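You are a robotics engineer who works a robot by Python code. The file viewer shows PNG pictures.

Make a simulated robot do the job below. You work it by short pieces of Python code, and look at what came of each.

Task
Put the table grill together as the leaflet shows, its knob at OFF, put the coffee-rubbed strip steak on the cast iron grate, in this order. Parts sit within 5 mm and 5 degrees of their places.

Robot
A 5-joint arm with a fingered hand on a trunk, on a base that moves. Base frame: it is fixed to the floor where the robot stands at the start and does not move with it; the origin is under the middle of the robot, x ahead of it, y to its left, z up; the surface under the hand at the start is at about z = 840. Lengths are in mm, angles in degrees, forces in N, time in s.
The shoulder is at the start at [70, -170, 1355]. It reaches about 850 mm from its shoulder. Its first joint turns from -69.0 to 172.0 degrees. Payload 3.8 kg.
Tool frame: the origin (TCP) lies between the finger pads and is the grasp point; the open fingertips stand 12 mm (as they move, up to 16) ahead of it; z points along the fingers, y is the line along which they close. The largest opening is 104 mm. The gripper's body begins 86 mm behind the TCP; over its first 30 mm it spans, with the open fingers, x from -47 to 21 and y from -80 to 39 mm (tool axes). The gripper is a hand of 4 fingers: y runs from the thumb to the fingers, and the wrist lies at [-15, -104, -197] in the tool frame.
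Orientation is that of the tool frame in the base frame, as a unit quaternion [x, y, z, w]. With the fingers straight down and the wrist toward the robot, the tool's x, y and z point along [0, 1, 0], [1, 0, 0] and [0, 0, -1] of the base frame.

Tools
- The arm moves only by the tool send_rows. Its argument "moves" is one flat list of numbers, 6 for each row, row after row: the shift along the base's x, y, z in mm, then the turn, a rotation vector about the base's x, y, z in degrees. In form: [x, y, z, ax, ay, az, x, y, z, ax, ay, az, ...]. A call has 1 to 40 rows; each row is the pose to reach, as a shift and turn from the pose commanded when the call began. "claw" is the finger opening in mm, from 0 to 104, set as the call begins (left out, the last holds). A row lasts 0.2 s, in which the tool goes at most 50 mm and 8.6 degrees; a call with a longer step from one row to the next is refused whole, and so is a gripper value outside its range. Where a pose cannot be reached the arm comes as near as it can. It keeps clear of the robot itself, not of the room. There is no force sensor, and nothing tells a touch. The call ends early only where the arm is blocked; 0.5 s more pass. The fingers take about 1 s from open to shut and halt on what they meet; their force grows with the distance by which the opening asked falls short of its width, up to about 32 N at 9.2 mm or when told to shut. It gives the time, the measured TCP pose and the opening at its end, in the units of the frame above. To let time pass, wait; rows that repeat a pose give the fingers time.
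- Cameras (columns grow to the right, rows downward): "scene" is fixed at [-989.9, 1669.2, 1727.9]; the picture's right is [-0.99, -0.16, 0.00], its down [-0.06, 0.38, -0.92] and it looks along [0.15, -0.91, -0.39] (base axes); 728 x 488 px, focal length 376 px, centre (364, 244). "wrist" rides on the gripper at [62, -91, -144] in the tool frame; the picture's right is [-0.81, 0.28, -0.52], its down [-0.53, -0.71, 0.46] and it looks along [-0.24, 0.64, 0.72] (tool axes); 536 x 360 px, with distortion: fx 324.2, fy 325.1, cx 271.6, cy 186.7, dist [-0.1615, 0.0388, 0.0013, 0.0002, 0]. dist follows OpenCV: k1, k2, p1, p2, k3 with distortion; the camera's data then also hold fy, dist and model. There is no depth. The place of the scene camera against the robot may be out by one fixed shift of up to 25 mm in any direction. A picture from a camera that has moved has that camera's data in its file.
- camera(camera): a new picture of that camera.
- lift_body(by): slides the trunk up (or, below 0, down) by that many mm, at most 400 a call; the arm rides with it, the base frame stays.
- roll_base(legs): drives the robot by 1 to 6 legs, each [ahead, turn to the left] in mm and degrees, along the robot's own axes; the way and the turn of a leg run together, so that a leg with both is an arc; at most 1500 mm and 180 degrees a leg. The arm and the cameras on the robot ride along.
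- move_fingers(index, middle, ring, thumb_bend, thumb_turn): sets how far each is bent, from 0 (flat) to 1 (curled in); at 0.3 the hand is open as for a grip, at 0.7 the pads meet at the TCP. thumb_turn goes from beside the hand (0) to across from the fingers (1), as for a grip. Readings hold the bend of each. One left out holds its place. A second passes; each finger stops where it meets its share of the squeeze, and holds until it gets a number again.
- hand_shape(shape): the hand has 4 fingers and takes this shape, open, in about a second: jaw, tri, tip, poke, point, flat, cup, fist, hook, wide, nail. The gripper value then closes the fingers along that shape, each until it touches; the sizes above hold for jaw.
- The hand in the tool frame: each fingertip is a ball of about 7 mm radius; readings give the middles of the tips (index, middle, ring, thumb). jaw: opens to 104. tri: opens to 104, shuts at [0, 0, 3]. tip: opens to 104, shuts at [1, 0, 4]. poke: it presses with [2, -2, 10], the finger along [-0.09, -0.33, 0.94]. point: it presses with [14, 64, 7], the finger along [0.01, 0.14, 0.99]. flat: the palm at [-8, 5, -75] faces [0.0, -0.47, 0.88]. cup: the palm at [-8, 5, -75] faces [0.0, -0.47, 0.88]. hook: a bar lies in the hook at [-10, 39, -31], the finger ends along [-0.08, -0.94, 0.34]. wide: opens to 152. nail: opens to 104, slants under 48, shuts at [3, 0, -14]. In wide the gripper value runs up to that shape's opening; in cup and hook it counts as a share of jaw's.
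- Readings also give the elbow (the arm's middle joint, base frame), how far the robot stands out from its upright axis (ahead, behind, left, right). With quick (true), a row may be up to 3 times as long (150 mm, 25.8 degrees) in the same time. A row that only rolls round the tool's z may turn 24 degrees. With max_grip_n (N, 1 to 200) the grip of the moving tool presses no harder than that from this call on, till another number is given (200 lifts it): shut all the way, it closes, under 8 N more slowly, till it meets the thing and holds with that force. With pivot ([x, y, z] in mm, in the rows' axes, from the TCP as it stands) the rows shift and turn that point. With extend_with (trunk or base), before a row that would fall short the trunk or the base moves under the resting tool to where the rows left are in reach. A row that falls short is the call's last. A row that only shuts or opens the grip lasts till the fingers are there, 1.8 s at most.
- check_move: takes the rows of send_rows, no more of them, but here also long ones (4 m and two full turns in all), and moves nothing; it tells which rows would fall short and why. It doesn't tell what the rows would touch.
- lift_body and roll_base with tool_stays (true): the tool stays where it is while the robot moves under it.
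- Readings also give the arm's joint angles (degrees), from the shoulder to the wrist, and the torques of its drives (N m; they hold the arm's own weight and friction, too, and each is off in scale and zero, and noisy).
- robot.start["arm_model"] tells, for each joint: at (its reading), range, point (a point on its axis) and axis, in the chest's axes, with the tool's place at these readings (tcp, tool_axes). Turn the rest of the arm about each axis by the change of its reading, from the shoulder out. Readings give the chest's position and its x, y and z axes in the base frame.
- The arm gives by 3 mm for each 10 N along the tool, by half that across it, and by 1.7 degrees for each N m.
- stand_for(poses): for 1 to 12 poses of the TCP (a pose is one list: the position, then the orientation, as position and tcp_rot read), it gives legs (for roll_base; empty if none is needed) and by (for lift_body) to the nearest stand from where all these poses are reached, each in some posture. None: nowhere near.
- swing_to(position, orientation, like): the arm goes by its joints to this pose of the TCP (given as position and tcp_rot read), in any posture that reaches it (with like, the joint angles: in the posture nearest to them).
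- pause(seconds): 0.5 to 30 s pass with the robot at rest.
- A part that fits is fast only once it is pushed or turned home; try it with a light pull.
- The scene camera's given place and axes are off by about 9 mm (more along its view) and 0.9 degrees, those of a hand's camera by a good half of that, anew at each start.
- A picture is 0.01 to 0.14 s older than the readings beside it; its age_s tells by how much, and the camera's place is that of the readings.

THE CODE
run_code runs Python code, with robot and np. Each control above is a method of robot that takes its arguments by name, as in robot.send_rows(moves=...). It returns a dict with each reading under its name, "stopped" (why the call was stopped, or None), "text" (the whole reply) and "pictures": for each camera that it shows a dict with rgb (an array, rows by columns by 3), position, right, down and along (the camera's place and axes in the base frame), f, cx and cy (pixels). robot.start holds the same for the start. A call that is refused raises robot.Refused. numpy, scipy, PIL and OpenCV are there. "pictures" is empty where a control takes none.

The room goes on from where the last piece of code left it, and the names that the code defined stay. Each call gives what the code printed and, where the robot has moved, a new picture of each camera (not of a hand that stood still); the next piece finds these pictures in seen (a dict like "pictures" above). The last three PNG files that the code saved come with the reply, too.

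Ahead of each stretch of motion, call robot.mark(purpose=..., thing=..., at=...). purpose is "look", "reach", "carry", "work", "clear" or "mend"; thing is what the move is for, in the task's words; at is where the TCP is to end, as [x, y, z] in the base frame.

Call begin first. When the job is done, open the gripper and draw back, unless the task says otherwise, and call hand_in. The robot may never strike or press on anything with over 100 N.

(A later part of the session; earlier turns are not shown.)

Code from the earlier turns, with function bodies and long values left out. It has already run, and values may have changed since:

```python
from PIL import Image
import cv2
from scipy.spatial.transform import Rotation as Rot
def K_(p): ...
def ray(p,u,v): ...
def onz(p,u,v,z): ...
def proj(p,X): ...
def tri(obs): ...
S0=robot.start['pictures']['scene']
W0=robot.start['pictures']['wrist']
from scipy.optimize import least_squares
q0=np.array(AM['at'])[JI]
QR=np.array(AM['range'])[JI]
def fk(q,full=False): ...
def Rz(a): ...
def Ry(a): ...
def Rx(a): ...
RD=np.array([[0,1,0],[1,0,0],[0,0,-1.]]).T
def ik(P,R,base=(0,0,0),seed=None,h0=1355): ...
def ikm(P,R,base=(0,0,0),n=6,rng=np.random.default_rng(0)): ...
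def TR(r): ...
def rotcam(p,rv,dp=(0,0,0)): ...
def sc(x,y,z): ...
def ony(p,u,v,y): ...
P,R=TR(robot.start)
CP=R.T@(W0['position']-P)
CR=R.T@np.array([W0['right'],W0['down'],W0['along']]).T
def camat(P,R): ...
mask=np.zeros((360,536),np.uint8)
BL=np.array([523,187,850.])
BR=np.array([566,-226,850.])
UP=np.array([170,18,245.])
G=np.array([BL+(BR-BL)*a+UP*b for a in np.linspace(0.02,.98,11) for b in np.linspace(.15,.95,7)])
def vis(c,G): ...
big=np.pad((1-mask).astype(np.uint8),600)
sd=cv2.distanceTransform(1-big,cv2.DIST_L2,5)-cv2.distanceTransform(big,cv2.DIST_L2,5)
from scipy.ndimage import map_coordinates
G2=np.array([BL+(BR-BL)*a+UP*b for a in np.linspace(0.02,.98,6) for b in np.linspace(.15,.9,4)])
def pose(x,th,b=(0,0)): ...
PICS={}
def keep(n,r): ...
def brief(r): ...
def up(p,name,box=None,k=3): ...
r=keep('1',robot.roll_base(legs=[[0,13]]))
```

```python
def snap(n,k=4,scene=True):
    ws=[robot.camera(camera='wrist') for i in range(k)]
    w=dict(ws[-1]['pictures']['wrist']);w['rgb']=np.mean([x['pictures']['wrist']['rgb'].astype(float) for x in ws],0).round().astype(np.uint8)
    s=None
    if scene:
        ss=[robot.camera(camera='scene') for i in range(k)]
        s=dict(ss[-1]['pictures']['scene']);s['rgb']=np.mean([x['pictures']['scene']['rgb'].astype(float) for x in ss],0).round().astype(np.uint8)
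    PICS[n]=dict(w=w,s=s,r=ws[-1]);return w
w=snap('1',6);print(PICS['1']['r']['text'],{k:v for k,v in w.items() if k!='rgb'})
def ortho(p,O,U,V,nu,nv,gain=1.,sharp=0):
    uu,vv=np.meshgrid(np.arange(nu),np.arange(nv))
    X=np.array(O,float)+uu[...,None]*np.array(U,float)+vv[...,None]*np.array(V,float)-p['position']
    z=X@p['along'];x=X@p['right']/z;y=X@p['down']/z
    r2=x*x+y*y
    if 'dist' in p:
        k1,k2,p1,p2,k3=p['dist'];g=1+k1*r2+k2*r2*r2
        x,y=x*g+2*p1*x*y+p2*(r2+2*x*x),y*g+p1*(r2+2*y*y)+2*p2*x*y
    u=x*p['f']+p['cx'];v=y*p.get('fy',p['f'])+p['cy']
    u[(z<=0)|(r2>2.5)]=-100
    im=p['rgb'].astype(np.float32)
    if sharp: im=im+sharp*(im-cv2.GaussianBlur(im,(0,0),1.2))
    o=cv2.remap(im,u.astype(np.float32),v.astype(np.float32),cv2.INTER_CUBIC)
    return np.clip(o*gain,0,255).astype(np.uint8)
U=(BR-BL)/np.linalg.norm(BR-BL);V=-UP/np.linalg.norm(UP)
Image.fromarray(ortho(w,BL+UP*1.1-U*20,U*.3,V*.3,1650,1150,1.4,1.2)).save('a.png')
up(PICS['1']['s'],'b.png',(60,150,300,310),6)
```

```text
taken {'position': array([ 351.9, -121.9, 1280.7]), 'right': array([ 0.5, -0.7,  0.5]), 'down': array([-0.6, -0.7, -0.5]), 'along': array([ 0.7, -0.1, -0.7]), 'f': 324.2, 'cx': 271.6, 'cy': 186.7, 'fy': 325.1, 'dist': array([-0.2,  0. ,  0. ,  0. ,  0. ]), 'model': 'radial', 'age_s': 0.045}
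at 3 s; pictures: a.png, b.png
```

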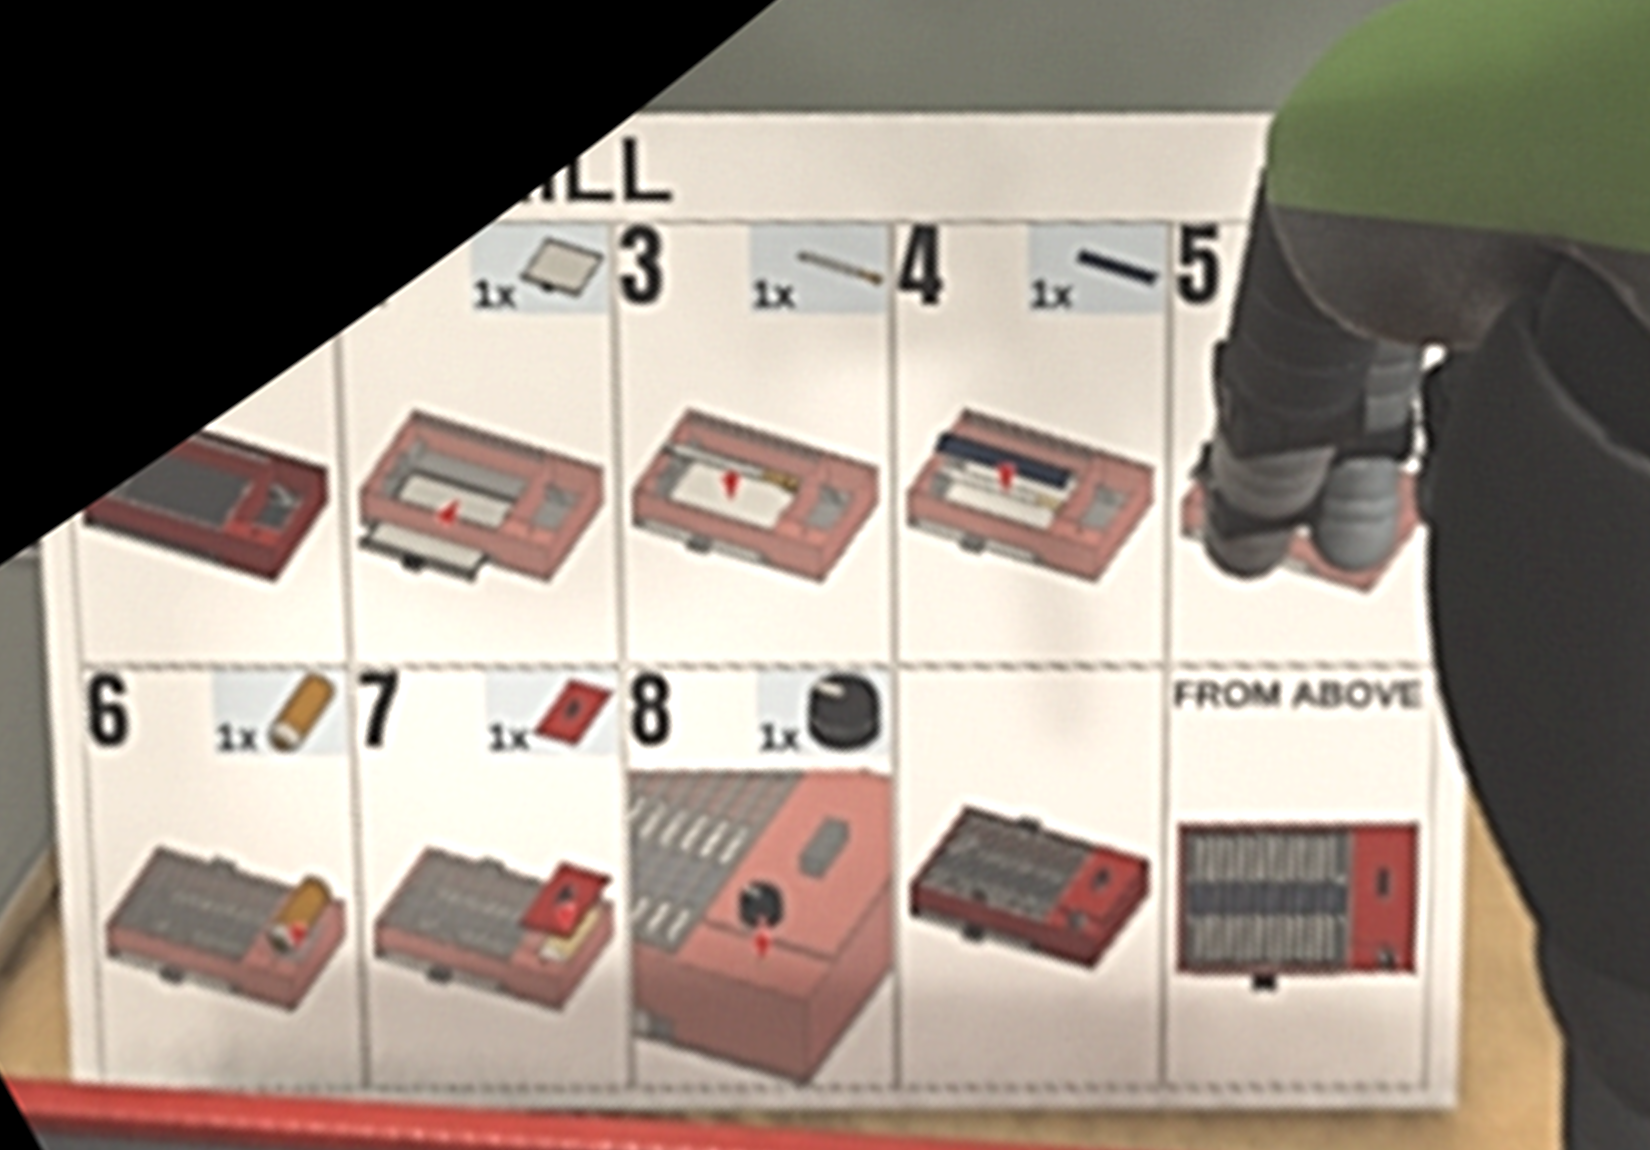

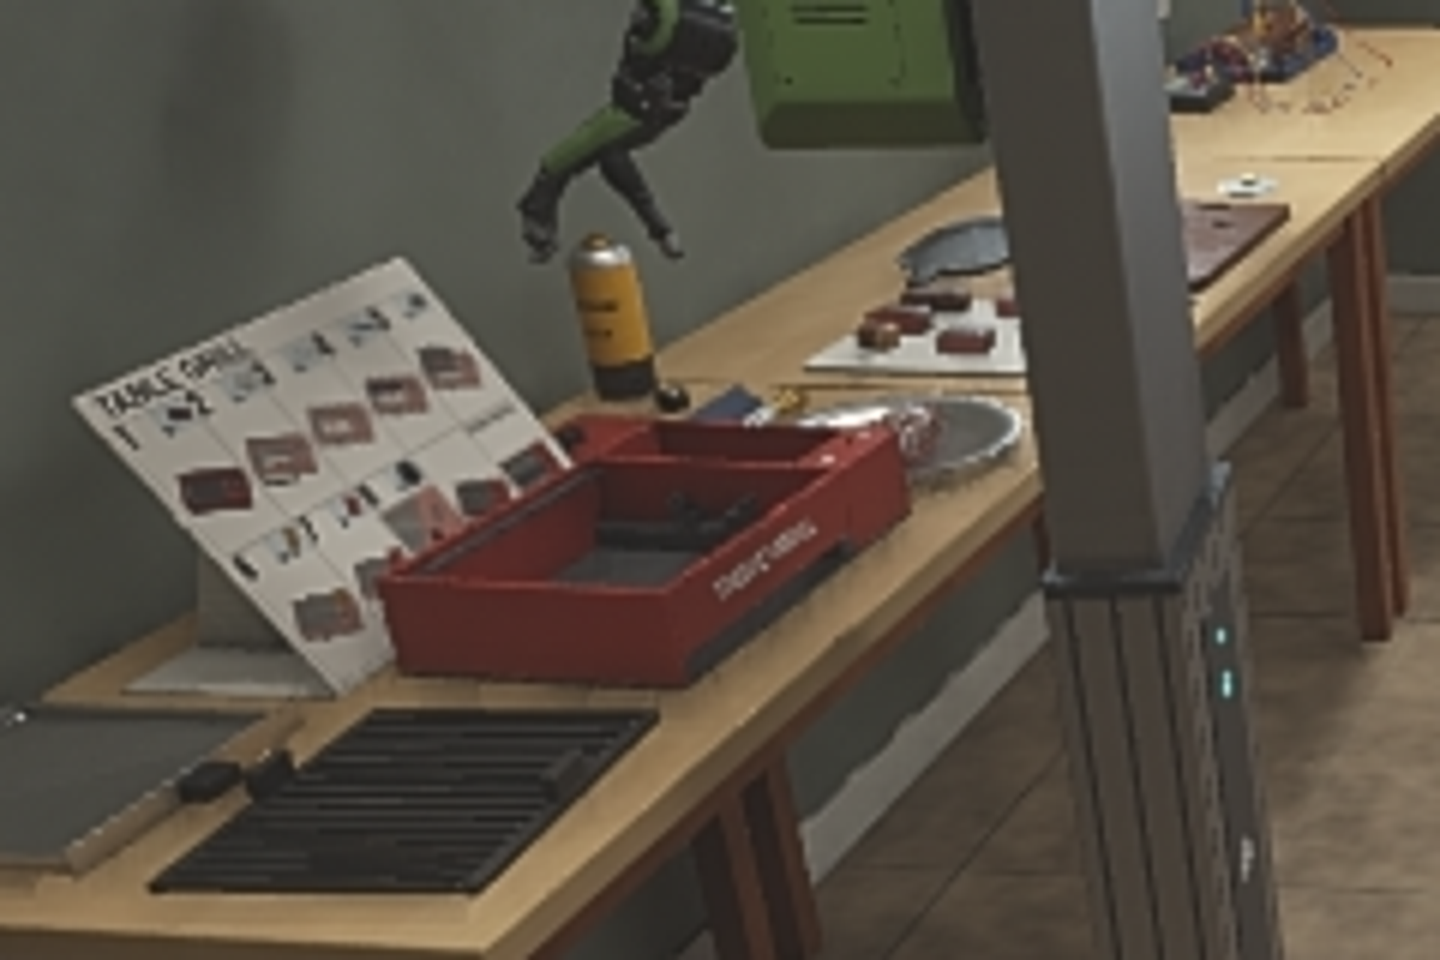

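```python
P=np.array([406.6,-261.7,1138.5]);R=RD
pts=dict(th=(490,349,850),t1=(730,497,850),t2=(496,473,850),t3=(743,269,850),t4=(521,235,850),g1=(419,487,845),g2=(175,444,845),g3=(235,174,845),g4=(466,213,845),gc=(325,330,845),tabn=(215,310,860),b1=(496,146,930),b2=(243,118,930),seat=(370,125,880),step1=(640,150,1020))
X=np.array(list(pts.values()),float)
for th in range(20,90,5):
    c=camat(Rz(th)@P,Rz(th)@R);ok=vis(c,X);print(th,[n for n,o in zip(pts,ok) if o],proj(c,X[0]).round())
d=Rz(13.3)
for v in [(100,0,0),(200,0,0),(0,0,-60),(0,0,-120),(0,0,-250),(0,-200,0)]:
    mv=[]
    for s in np.linspace(0,1,6)[1:]: mv+=list(d@np.array(v)*s)+[0,0,0]
    print(v,robot.check_move(moves=[float(a) for a in mv])['text'].split('\n')[0])
```

```text
20 ['t3', 't4', 'b1', 'step1'] [[-34.  60.]]
25 ['th', 't3', 't4', 'g4', 'b1', 'step1'] [[ 3. 75.]]
30 ['th', 't1', 't2', 't3', 't4', 'g4', 'b1', 'seat', 'step1'] [[35. 91.]]
35 ['th', 't1', 't2', 't3', 't4', 'g4', 'b1', 'seat', 'step1'] [[ 65. 109.]]
40 ['th', 't1', 't2', 't3', 't4', 'g1', 'g4', 'b1', 'seat'] [[ 93. 128.]]
45 ['th', 't1', 't2', 't3', 't4', 'g1', 'g4', 'b1', 'seat'] [[120. 150.]]
50 ['th', 't1', 't2', 't4', 'g1', 'g4', 'gc', 'b1', 'seat'] [[146. 173.]]
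55 ['th', 't1', 't2', 't4', 'g1', 'g4', 'gc', 'b1', 'step1'] [[169. 199.]]
60 ['th', 't2', 't4', 'g1', 'g4', 'gc', 'step1'] [[192. 226.]]
65 ['th', 't2', 't3', 'g1', 'g4', 'gc'] [[212. 255.]]
70 ['th', 't2', 't3', 'g1', 'g2', 'gc', 'tabn'] [[231. 285.]]
75 ['t2', 'g1', 'g2', 'gc', 'tabn'] [[248. 318.]]
80 ['t1', 'g1', 'g2', 'gc', 'tabn'] [[263. 352.]]
85 ['t1', 'g1', 'g2', 'tabn'] [[276. 388.]]
(100, 0, 0) would fall short: row 3, 4, 5 (row 3: joint 2 at its end (1 is at the shoulder); short by 10.0 mm and 1.0 degrees; no clear posture reaches the last pose from here; it does with the base 100.0 mm ahead and 0.0 to the left; with extend_with the robot looks for a place from which the rows are in reach)
(200, 0, 0) would fall short: row 2, 3, 4, 5 (row 2: joint 2 at its end (1 is at the shoulder); short by 31.0 mm and 0.0 degrees; no clear posture reaches the last pose from here; it does with the base 200.0 mm ahead and 0.0 to the left; with extend_with the robot looks for a place from which the rows are in reach)
(0, 0, -60) would fall short: row 1, 2, 3, 4, 5 (row 1: the arm can't take that pose from this posture; short by 10.0 mm and 0.0 degrees; no clear posture reaches the last pose from here; with extend_with the robot looks for a place from which the rows are in reach)
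(0, 0, -120) would fall short: row 1, 2, 3, 4, 5 (row 1: the arm can't take that pose from this posture; short by 22.0 mm and 0.0 degrees; no clear posture reaches the last pose from here; it does with the tool turned by [-8.0, -13.0, 0.0] degrees about the base axes; with extend_with the robot looks for a place from which the rows are in reach)
(0, 0, -250) would fall short: row 1, 2, 3, 4, 5 (row 1: the arm can't take that pose from this posture; short by 48.0 mm and 0.0 degrees; the last pose is in reach with the trunk moved by -250.0 mm; with extend_with the robot looks for a place from which the rows are in reach)
(0, -200, 0) would fall short: row 1, 2, 3, 4, 5 (row 1: the arm can't take that pose from this posture; short by 36.0 mm and 0.0 degrees; no clear posture reaches the last pose from here; with extend_with the robot looks for a place from which the rows are in reach)
at 3 s; pictures: scene, wrist
```

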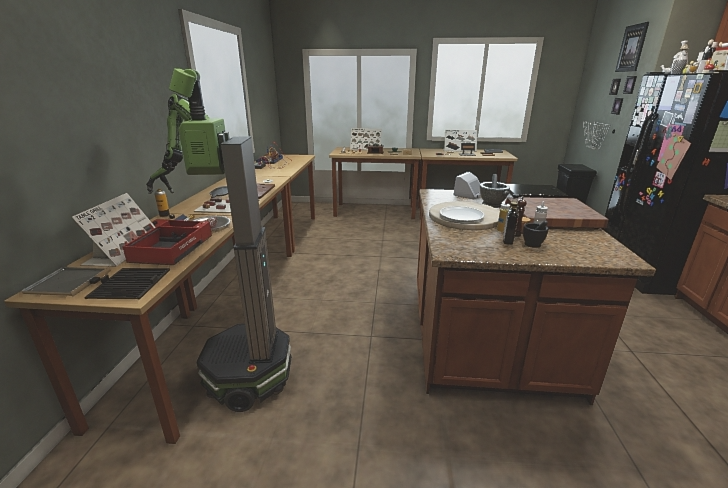

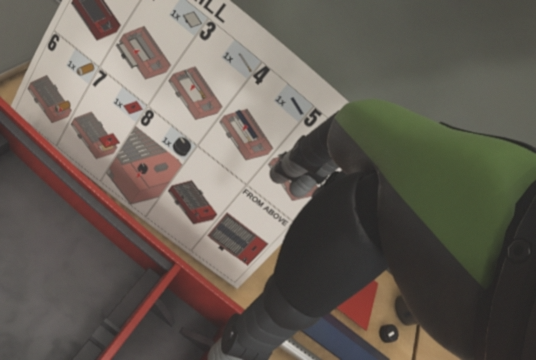

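```python
def snap(n,r,k=4,scene=True):
    ws=[robot.camera(camera='wrist') for i in range(k)]
    w=dict(ws[-1]['pictures']['wrist']);w['rgb']=np.mean([x['pictures']['wrist']['rgb'].astype(float) for x in ws],0).round().astype(np.uint8)
    s=None
    if scene:
        ss=[robot.camera(camera='scene') for i in range(k)]
        s=dict(ss[-1]['pictures']['scene']);s['rgb']=np.mean([x['pictures']['scene']['rgb'].astype(float) for x in ss],0).round().astype(np.uint8)
    PICS[n]=dict(w=w,s=s,r=r);return w
PICS['1']['r']=r if isinstance(r,dict) else None
robot.mark(purpose='reach',thing='drip tray',at=[490,350,860])
r=robot.roll_base(legs=[[0,21]]);brief(r)
w=snap('2',r)
up(w,'a.png')
Image.fromarray(ortho(w,BL+UP*1.1-U*20,U*.3,V*.3,1650,1150,1.4,1.2)).save('b.png')
```

```text
{'stopped': None, 'time_s': 5.0, 'position': [483.3, 10.5, 1139.1], 'tcp_rot': [0.469, 0.883, 0.001, 0.0], 'width': 103.6, 'joint angles': [-52.9, 135.2, 0.0, 137.4, 0.0, -47.4, 135.2], 'robot x, y, heading': [0.0, -0.7, 34.2], 'chest position': [-0.1, -0.8, 1464.4]}
at 5 s; pictures: scene, wrist, a.png, b.png
```

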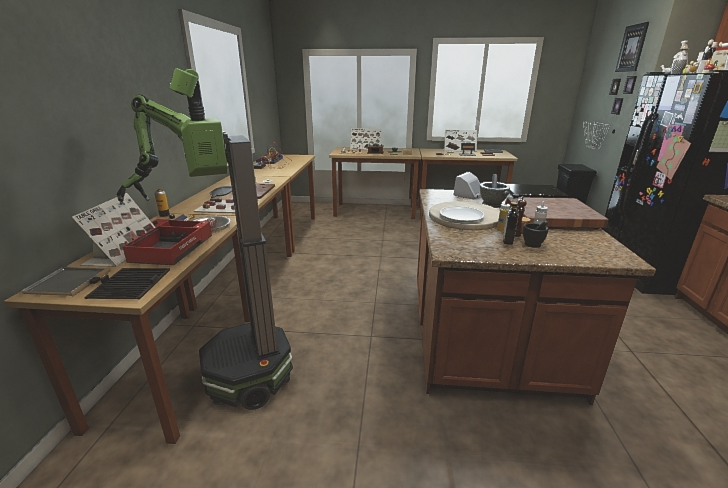

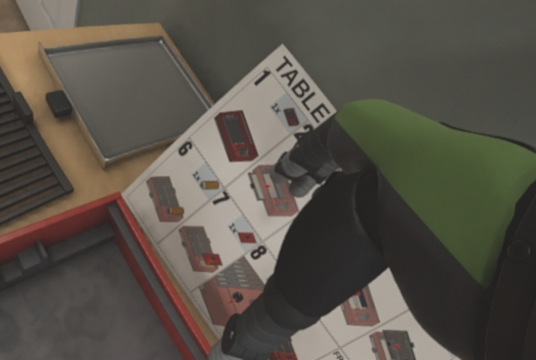

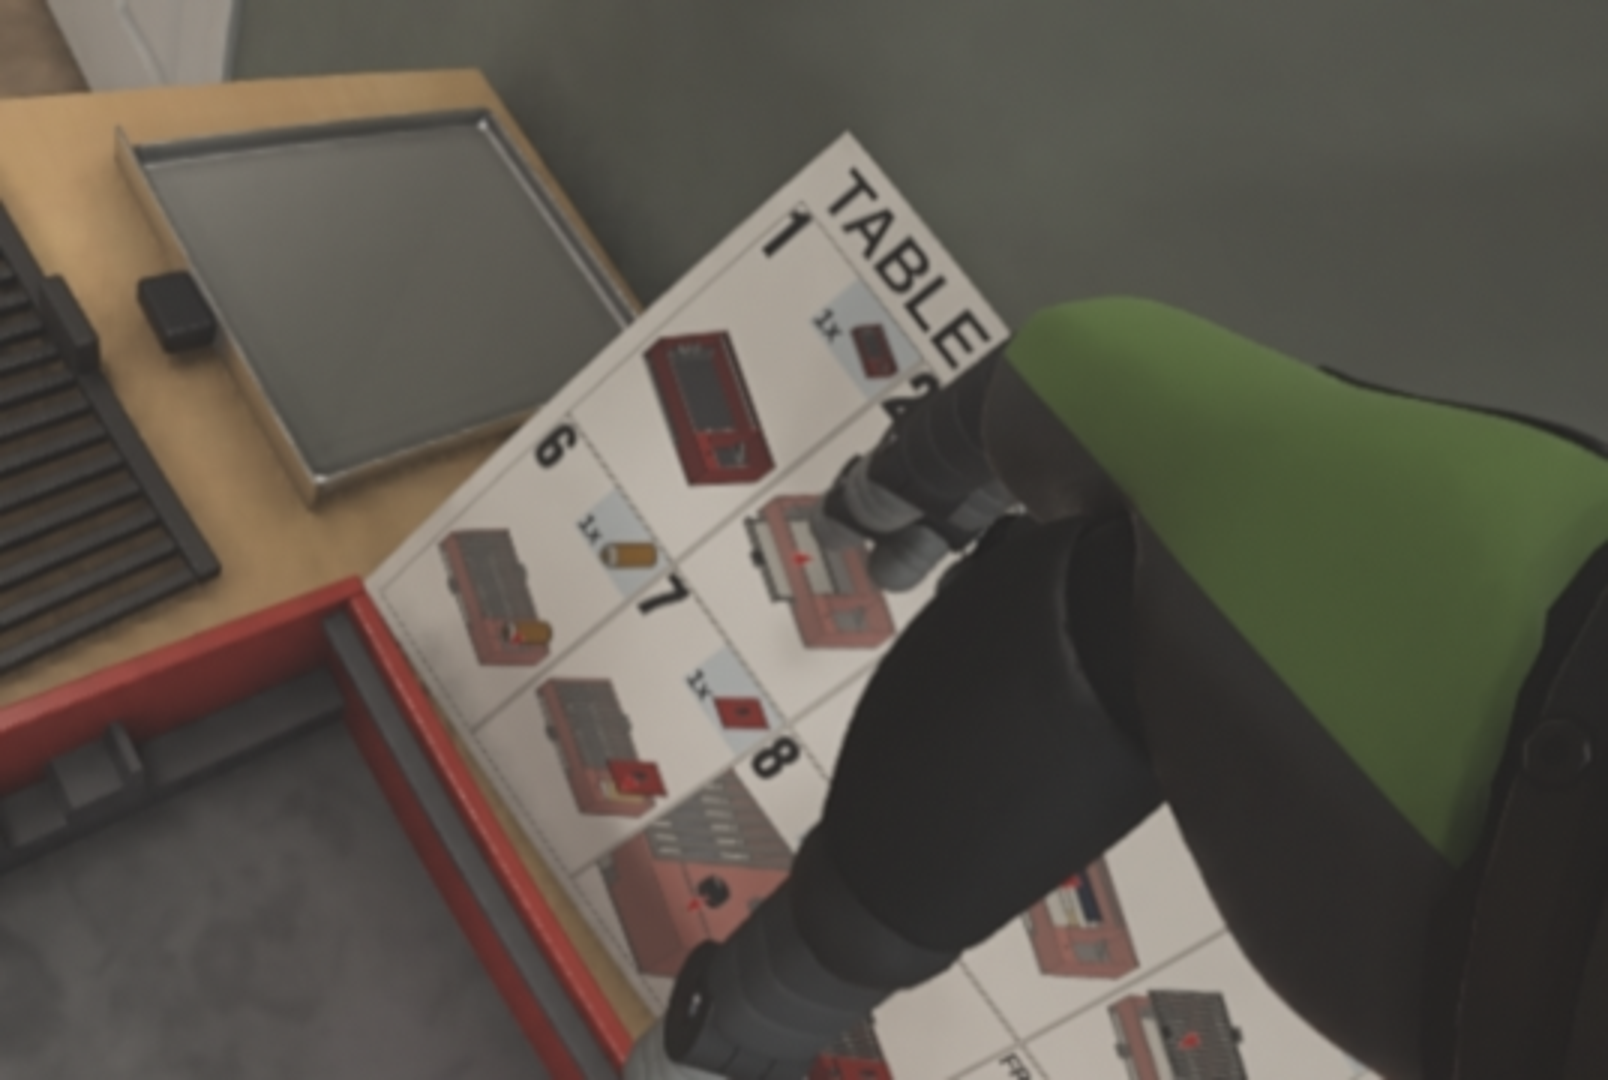

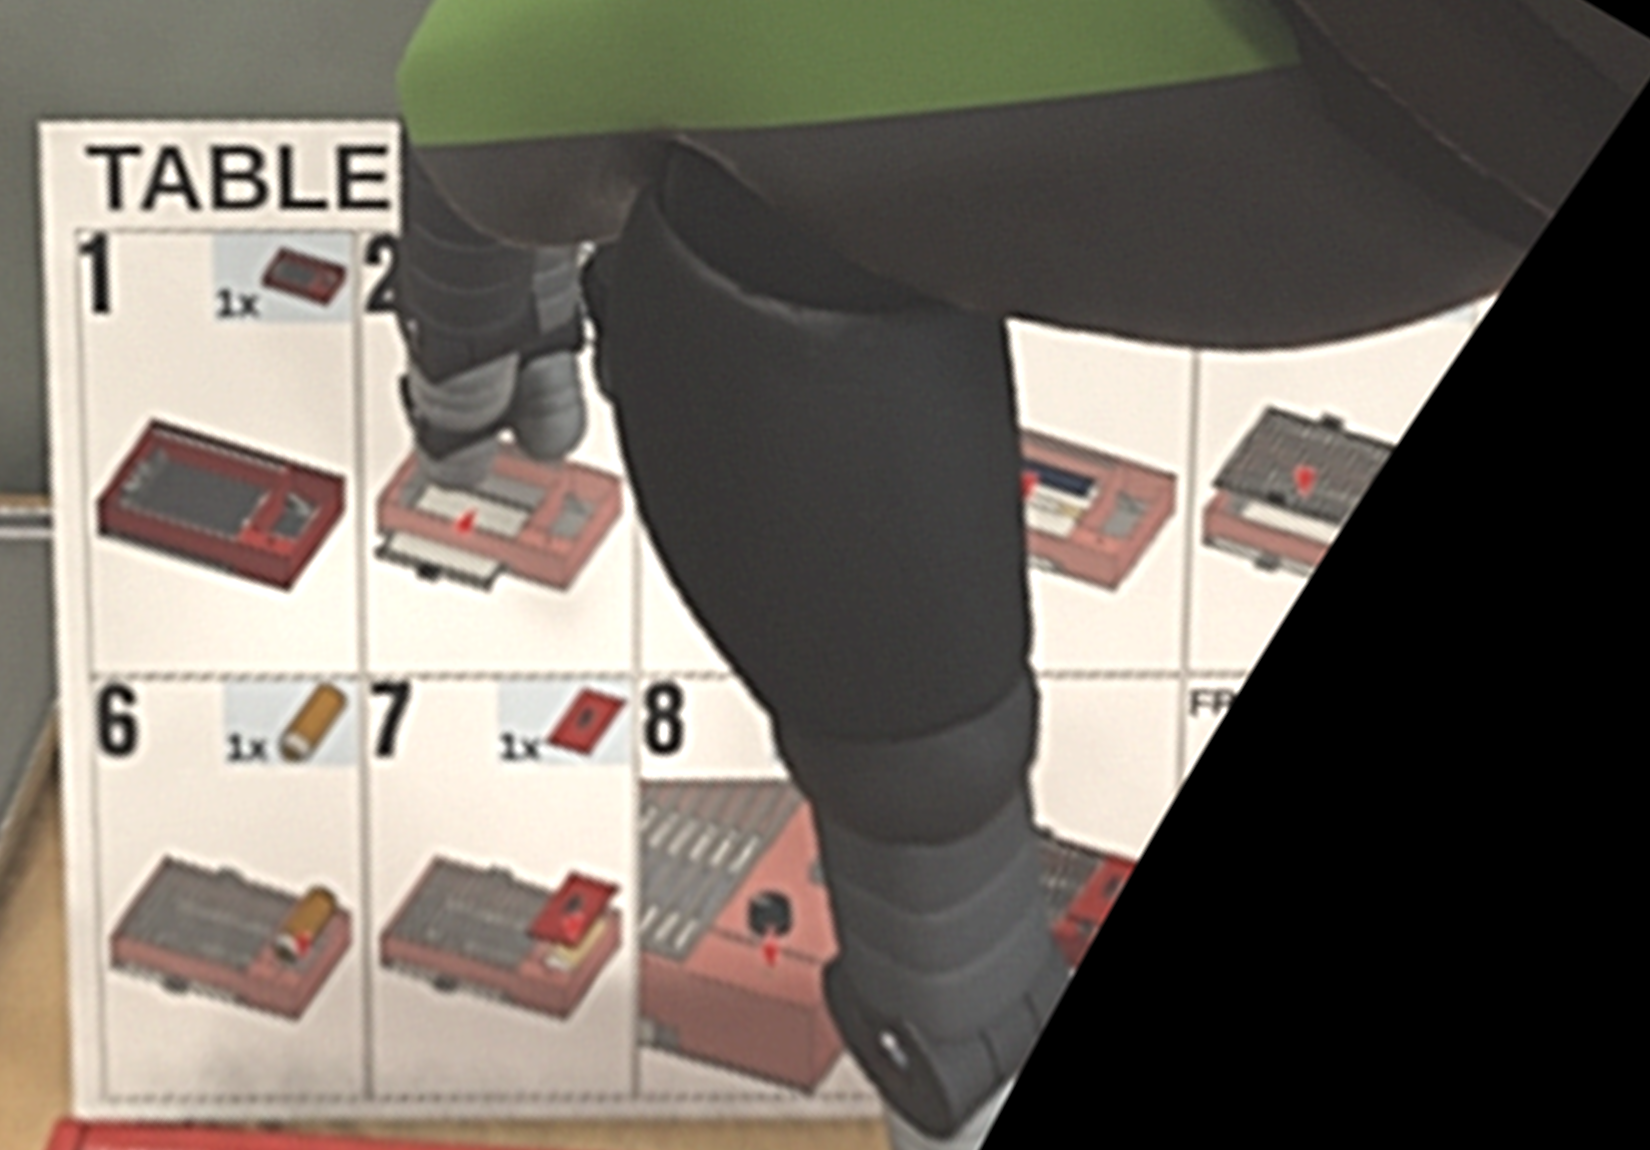

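```python
r=robot.roll_base(legs=[[0,19]]);brief(r)
w=snap('3',r)
up(w,'a.png')
def top(p,z,x0,x1,y0,y1,res=.4,gain=1.3,grid=50,name='b.png',M=None,sharp=.8):
    # picture: up = +x, left = +y (in frame M=(origin,R) if given)
    o,Rm=(np.zeros(3),np.eye(3)) if M is None else M
    a=ortho(p,o+Rm@np.array([x1,y1,z]),Rm@np.array([0,-res,0]),Rm@np.array([-res,0,0]),int((y1-y0)/res),int((x1-x0)/res),gain,sharp).copy()
    if grid:
        for x in np.arange(np.ceil(x0/grid)*grid,x1,grid):
            v=int((x1-x)/res);cv2.putText(a,'%d'%x,(2,v-2),0,.45,(255,255,0),1)
            for y in np.arange(np.ceil(y0/grid)*grid,y1,grid):
                cv2.drawMarker(a,(int((y1-y)/res),v),(0,255,255),cv2.MARKER_CROSS,7,1)
        for y in np.arange(np.ceil(y0/grid)*grid,y1,grid): cv2.putText(a,'%d'%y,(int((y1-y)/res)-10,12),0,.45,(255,255,0),1)
    if name: Image.fromarray(a).save(name)
    return a
top(PICS['2']['w'],850,200,800,50,600,.5);top(PICS['3']['w'],850,200,800,50,600,.5,name='c.png');
```

```text
{'stopped': None, 'time_s': 6.6, 'position': [452.2, 168.9, 1137.7], 'tcp_rot': [0.313, 0.95, 0.0, 0.0], 'width': 103.6, 'joint angles': [-53.0, 135.4, 0.0, 137.3, 0.0, -47.4, 135.4], 'robot x, y, heading': [-3.8, -2.3, 53.8], 'chest position': [0.3, -1.2, 1465.3]}
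at 7 s; pictures: scene, wrist, a.png, b.png, c.png
```

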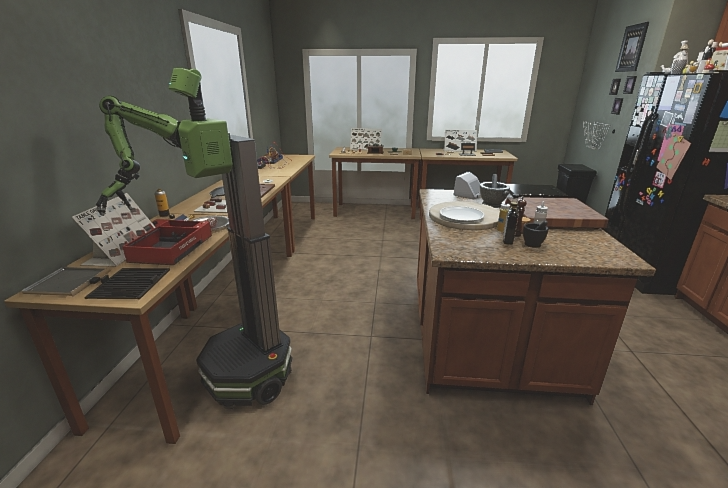

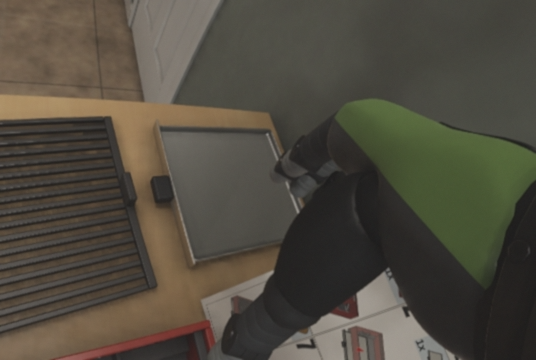

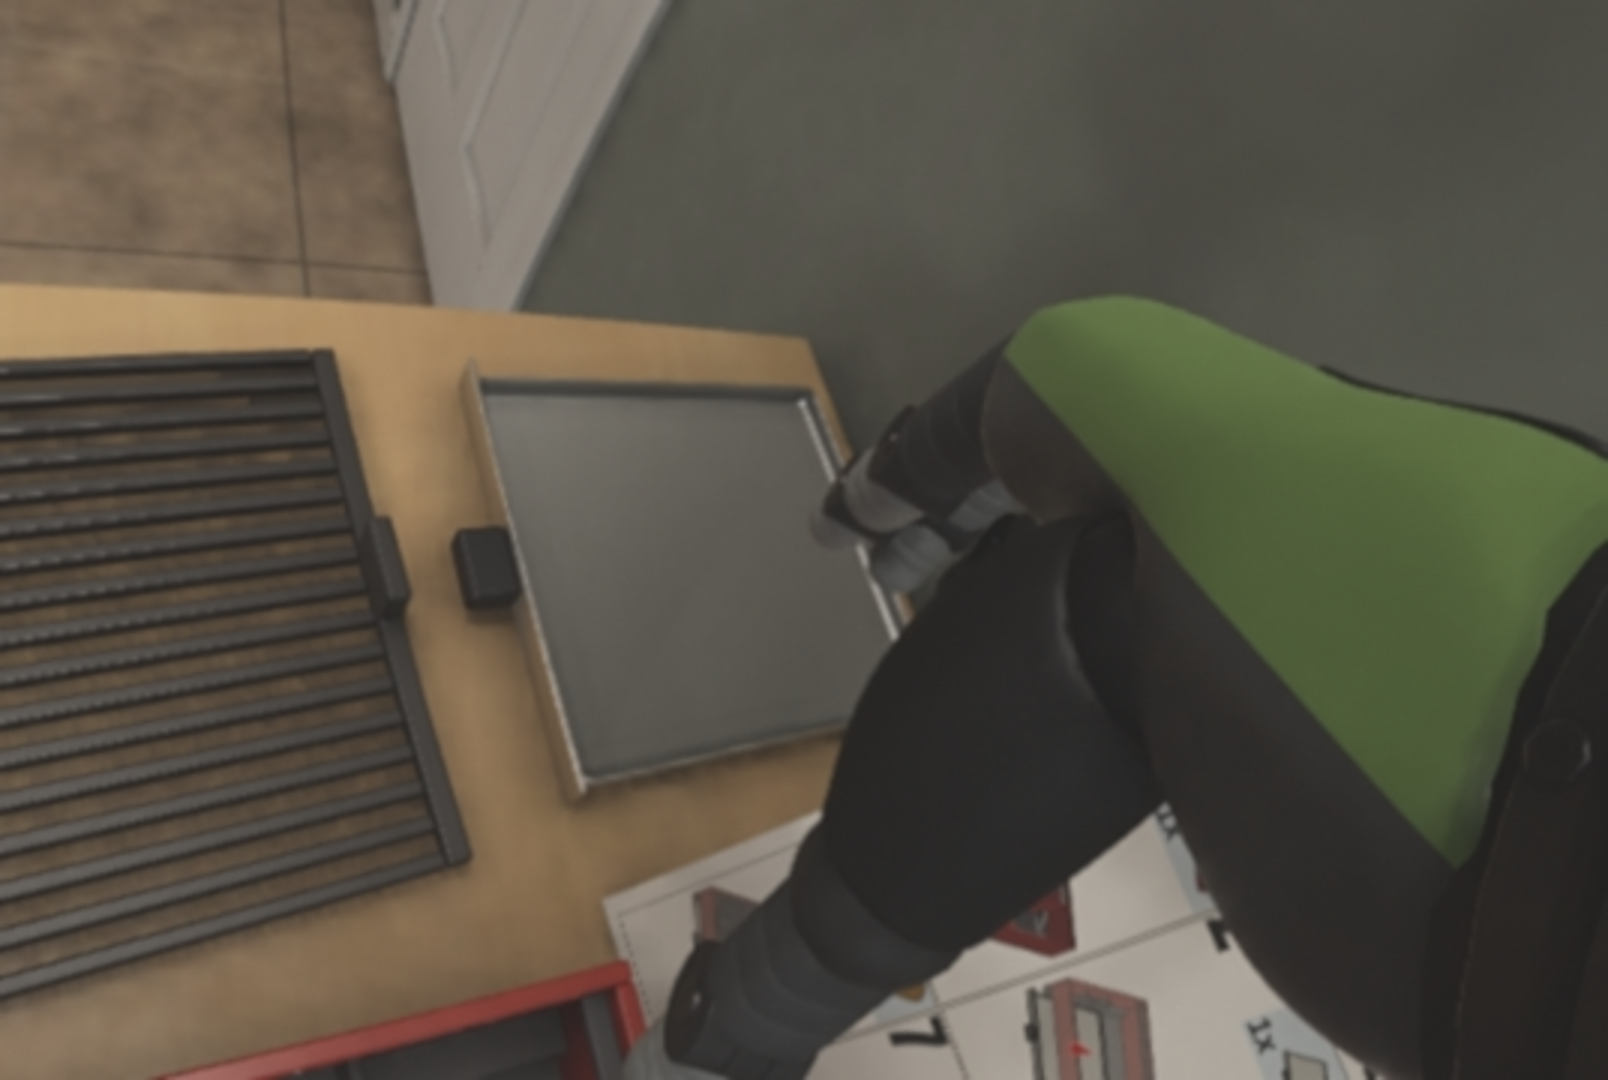

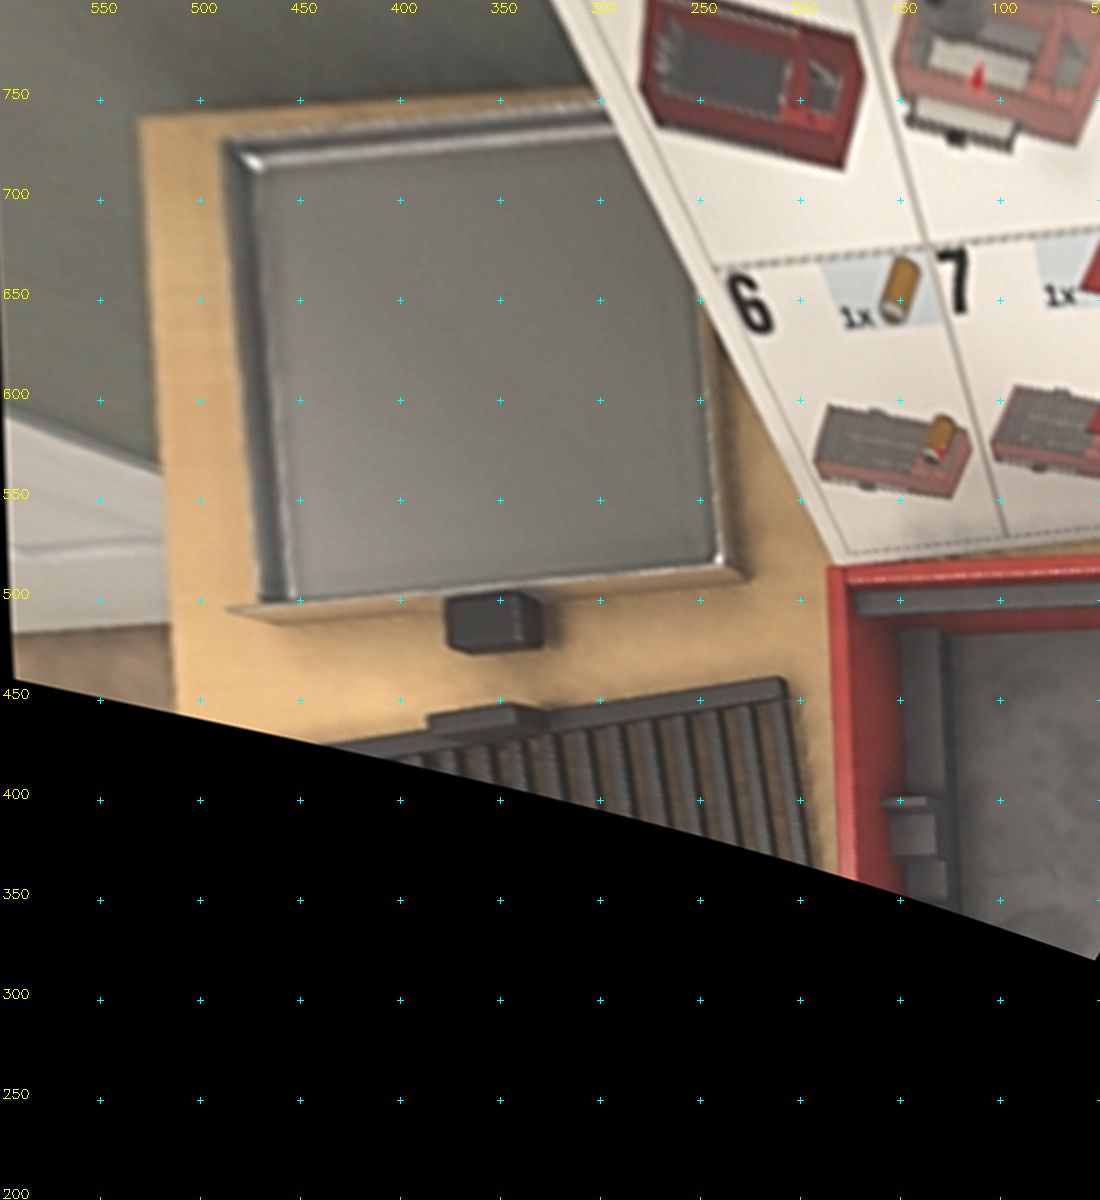

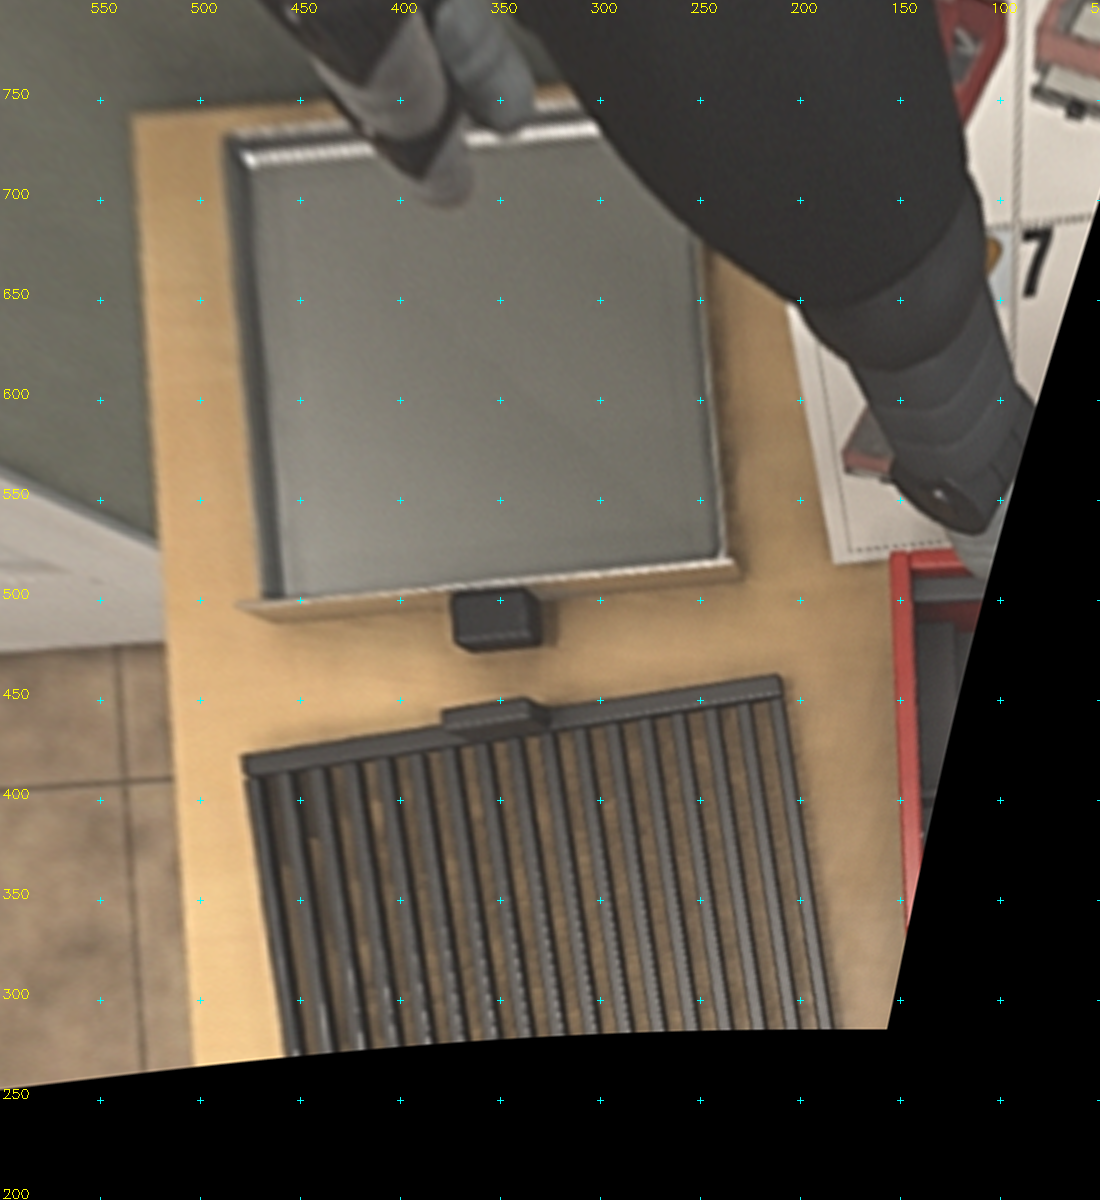

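```python
import inspect
hm=cv2.dilate(mask,np.ones((15,15),np.uint8))
def match(na,nb,O,Uv,Vv,nu,nv,win=20,srch=14,step=24,thr=.85,cams=None,minstd=6):
    cs=cams or [PICS[na]['w'],PICS[nb]['w']];ims=[];ms=[]
    for c in cs:
        ims.append(cv2.cvtColor(ortho(c,O,Uv,Vv,nu,nv),cv2.COLOR_RGB2GRAY).astype(np.float32))
        m=dict(c);mm=(1-hm)*255;mm[:3]=0;mm[-3:]=0;mm[:,:3]=0;mm[:,-3:]=0;m['rgb']=np.dstack([mm]*3);ms.append(ortho(m,O,Uv,Vv,nu,nv)[...,0]>200)
    out=[];b=win+srch
    for v in range(b,nv-b,step):
        for u in range(b,nu-b,step):
            if not ms[0][v-win:v+win+1,u-win:u+win+1].all() or not ms[1][v-win-3:v+win+4,u-win-3:u+win+4].all(): continue
            T=ims[0][v-win:v+win+1,u-win:u+win+1]
            gx=cv2.Sobel(T,cv2.CV_32F,1,0)/8;gy=cv2.Sobel(T,cv2.CV_32F,0,1)/8
            ev=np.linalg.eigvalsh([[(gx*gx).mean(),(gx*gy).mean()],[(gx*gy).mean(),(gy*gy).mean()]])
            if T.std()<minstd or ev[0]<.2*ev[1]: continue
            C=cv2.matchTemplate(ims[1][v-b:v+b+1,u-b:u+b+1],T,cv2.TM_CCOEFF_NORMED)
            j,i=np.unravel_index(C.argmax(),C.shape)
            if C.max()<thr or min(i,j)==0 or max(i,j)==2*srch: continue
            di=.5*(C[j,i-1]-C[j,i+1])/(C[j,i-1]-2*C[j,i]+C[j,i+1]);dj=.5*(C[j-1,i]-C[j+1,i])/(C[j-1,i]-2*C[j,i]+C[j+1,i])
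            A=O+u*Uv+v*Vv;B=O+(u+i+di-srch)*Uv+(v+j+dj-srch)*Vv
            out.append((na,proj(cs[0],A)[0],nb,proj(cs[1],B)[0]))
    return out
MT=[]
for a,b in (('0','1'),('1','2'),('2','3'),('0','2'),('1','3')):
    m=match(a,b,BL+UP*1.0,U*.6,V*.6,700,500,srch=20);print(a,b,len(m));MT+=m
def rays(p,uv):
    uv=np.asarray(uv,float).reshape(-1,1,2)
    xy=cv2.undistortPointsIter(uv,K_(p),np.array(p.get('dist',np.zeros(5)),float),None,None,(3,50,1e-10))[:,0]
    d=np.c_[xy,np.ones(len(xy))];return d/np.linalg.norm(d,axis=1)[:,None]
def camM(p): return np.array([p['right'],p['down'],p['along']],float).T
def corr(p,x):
    # x: rotation (rad) and shift (mm) in the camera's own axes
    M=camM(p);u_,s_,v_=np.linalg.svd(M);M=u_@v_;q=dict(p);q['position']=np.array(p['position'])+M@x[3:6]
    q['right'],q['down'],q['along']=(M@Rot.from_rotvec(x[:3]).as_matrix()).T;return q
up(PICS['2']['w'],'a.png',(255,150,335,210),14);up(PICS['3']['w'],'b.png',(255,150,335,210),14)
w=PICS['3']['w'];P,R=TR(PICS['3']['r']);tp=np.array(PICS['3']['r']['fingertips']);print(tp,proj(w,tp@R.T+P),(proj(w,tp@R.T+P)-[255,150]+.5)*14)
for n in '023':
    P,R=TR(PICS[n]['r']);w=PICS[n]['w'];print(R.T@(w['position']-P),np.degrees(Rot.from_matrix((R@CR).T@camM(w)).as_rotvec()).round(2).tolist())
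```

```text
0 1 46
1 2 68
2 3 0
0 2 7
1 3 3
[[  6.1  57.9   2.9]
 [-10.9  58.8   2.8]
 [-27.7  59.4   0.6]
 [ -0.4 -59.8   2.1]] [[288.1 173.5]
 [308.5 186. ]
 [329.6 196.9]
 [237.8 360.3]] [[ 470.7  335.3]
 [ 756.2  511.5]
 [1050.8  663.7]
 [-233.2 2951. ]]
[  61.4  -91.4 -143.7] [0.0, -0.0, 0.0]
[  62.1  -92.2 -141.5] [0.06, -0.02, -0.02]
[  63.2  -89.8 -143.2] [-0.08, 0.23, 0.17]
at 7 s; pictures: a.png, b.png
```

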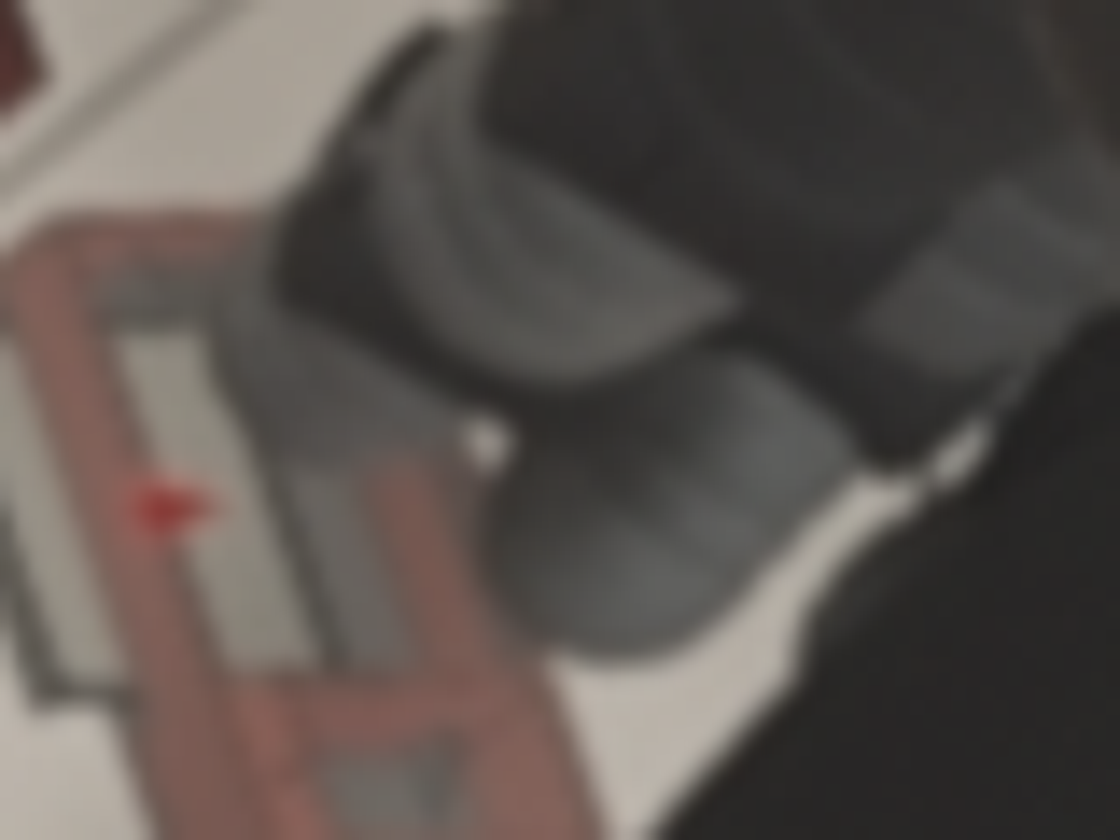

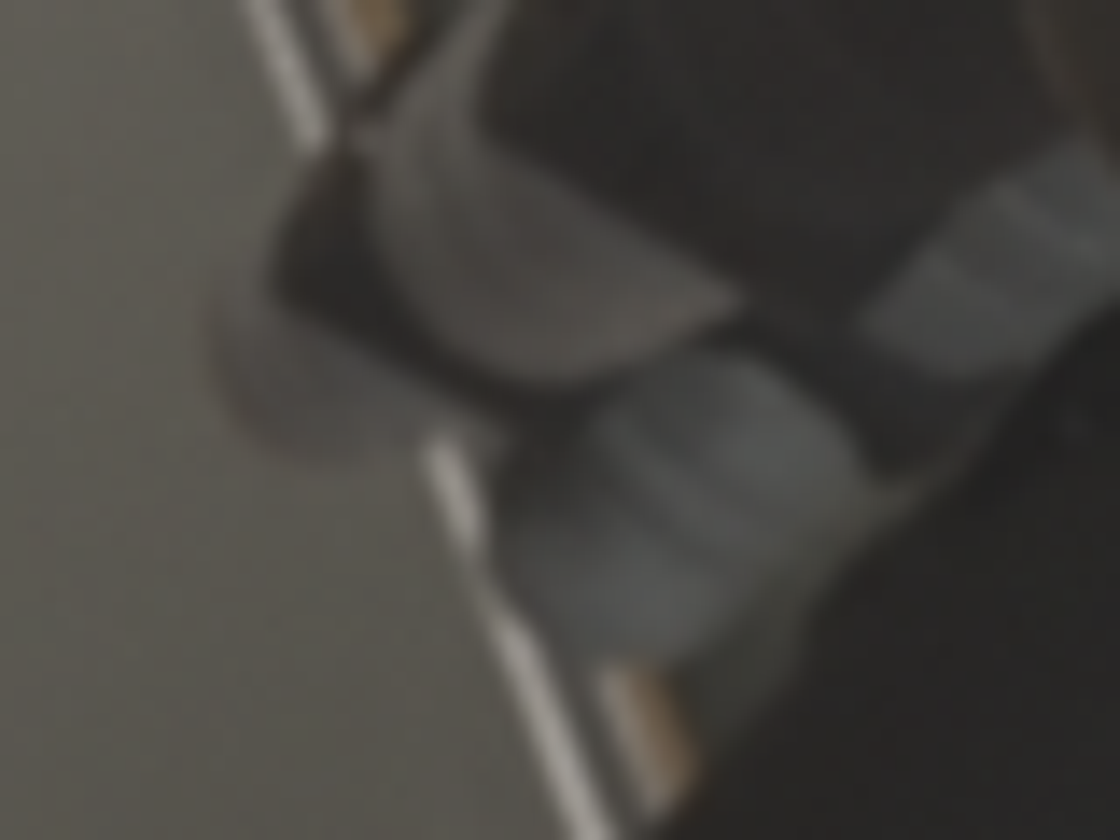

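```python
def crops(items,name='a.png',half=16,k=10,cols=5,gain=1.5):
    tiles=[]
    for it in items:
        n,u,v=it[:3];p=PICS[n[:-1]]['s'] if n.endswith('s') else PICS[n]['w']
        u0,v0=int(round(u)),int(round(v))
        a=np.pad(p['rgb'],((half+60,half+60),(half+60,half+60),(0,0)))[v0+60:v0+60+2*half,u0+60:u0+60+2*half]
        a=np.clip(np.array(Image.fromarray(a).resize((2*half*k,2*half*k),Image.BICUBIC))*float(gain),0,255).astype(np.uint8).copy()
        cv2.drawMarker(a,(int((u-u0+half+.5)*k),int((v-v0+half+.5)*k)),(0,255,255),cv2.MARKER_CROSS,9,1)
        cv2.putText(a,'%s %s %.1f,%.1f'%(n,it[3] if len(it)>3 else '',u,v),(3,14),0,.45,(255,255,0),1);a[-1]=0;a[:,-1]=0
        tiles.append(a)
    while len(tiles)%cols: tiles.append(tiles[0]*0)
    Image.fromarray(np.vstack([np.hstack(tiles[i:i+cols]) for i in range(0,len(tiles),cols)])).save(name)
def z3(x,y): return x/3-1/3,y/3-1/3
OB={}
OB['tabA']=[('2',*z3(478,69)),('3',*z3(806,338))]
OB['gFR']=[('2',*z3(220,570)),('3',*z3(471,857))]
OB['bBL']=[('2',*z3(361,575)),('3',*z3(627,961))]
OB['leafBL']=[('2',*z3(366,582)),('3',*z3(603,900))]
OB['tFRb']=[('2',*z3(311,508)),('3',*z3(575,805))]
OB['tFLt']=[('2',*z3(120,127)),('3',*z3(472,359))]
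OB['tBLi']=[('2',*z3(483,124)),('3',*z3(802,403))]
OB['bBR']=[('0',*z3(711,538)),('1',243,311)]
OB['div']=[('0',*z3(407,378)),('1',181,266)]
OB['leafTL']=[('2',*z3(847,130))]
crops([(o[0],o[1],o[2],n) for n,l in OB.items() for o in l])
```

```text
at 7 s; pictures: a.png
```

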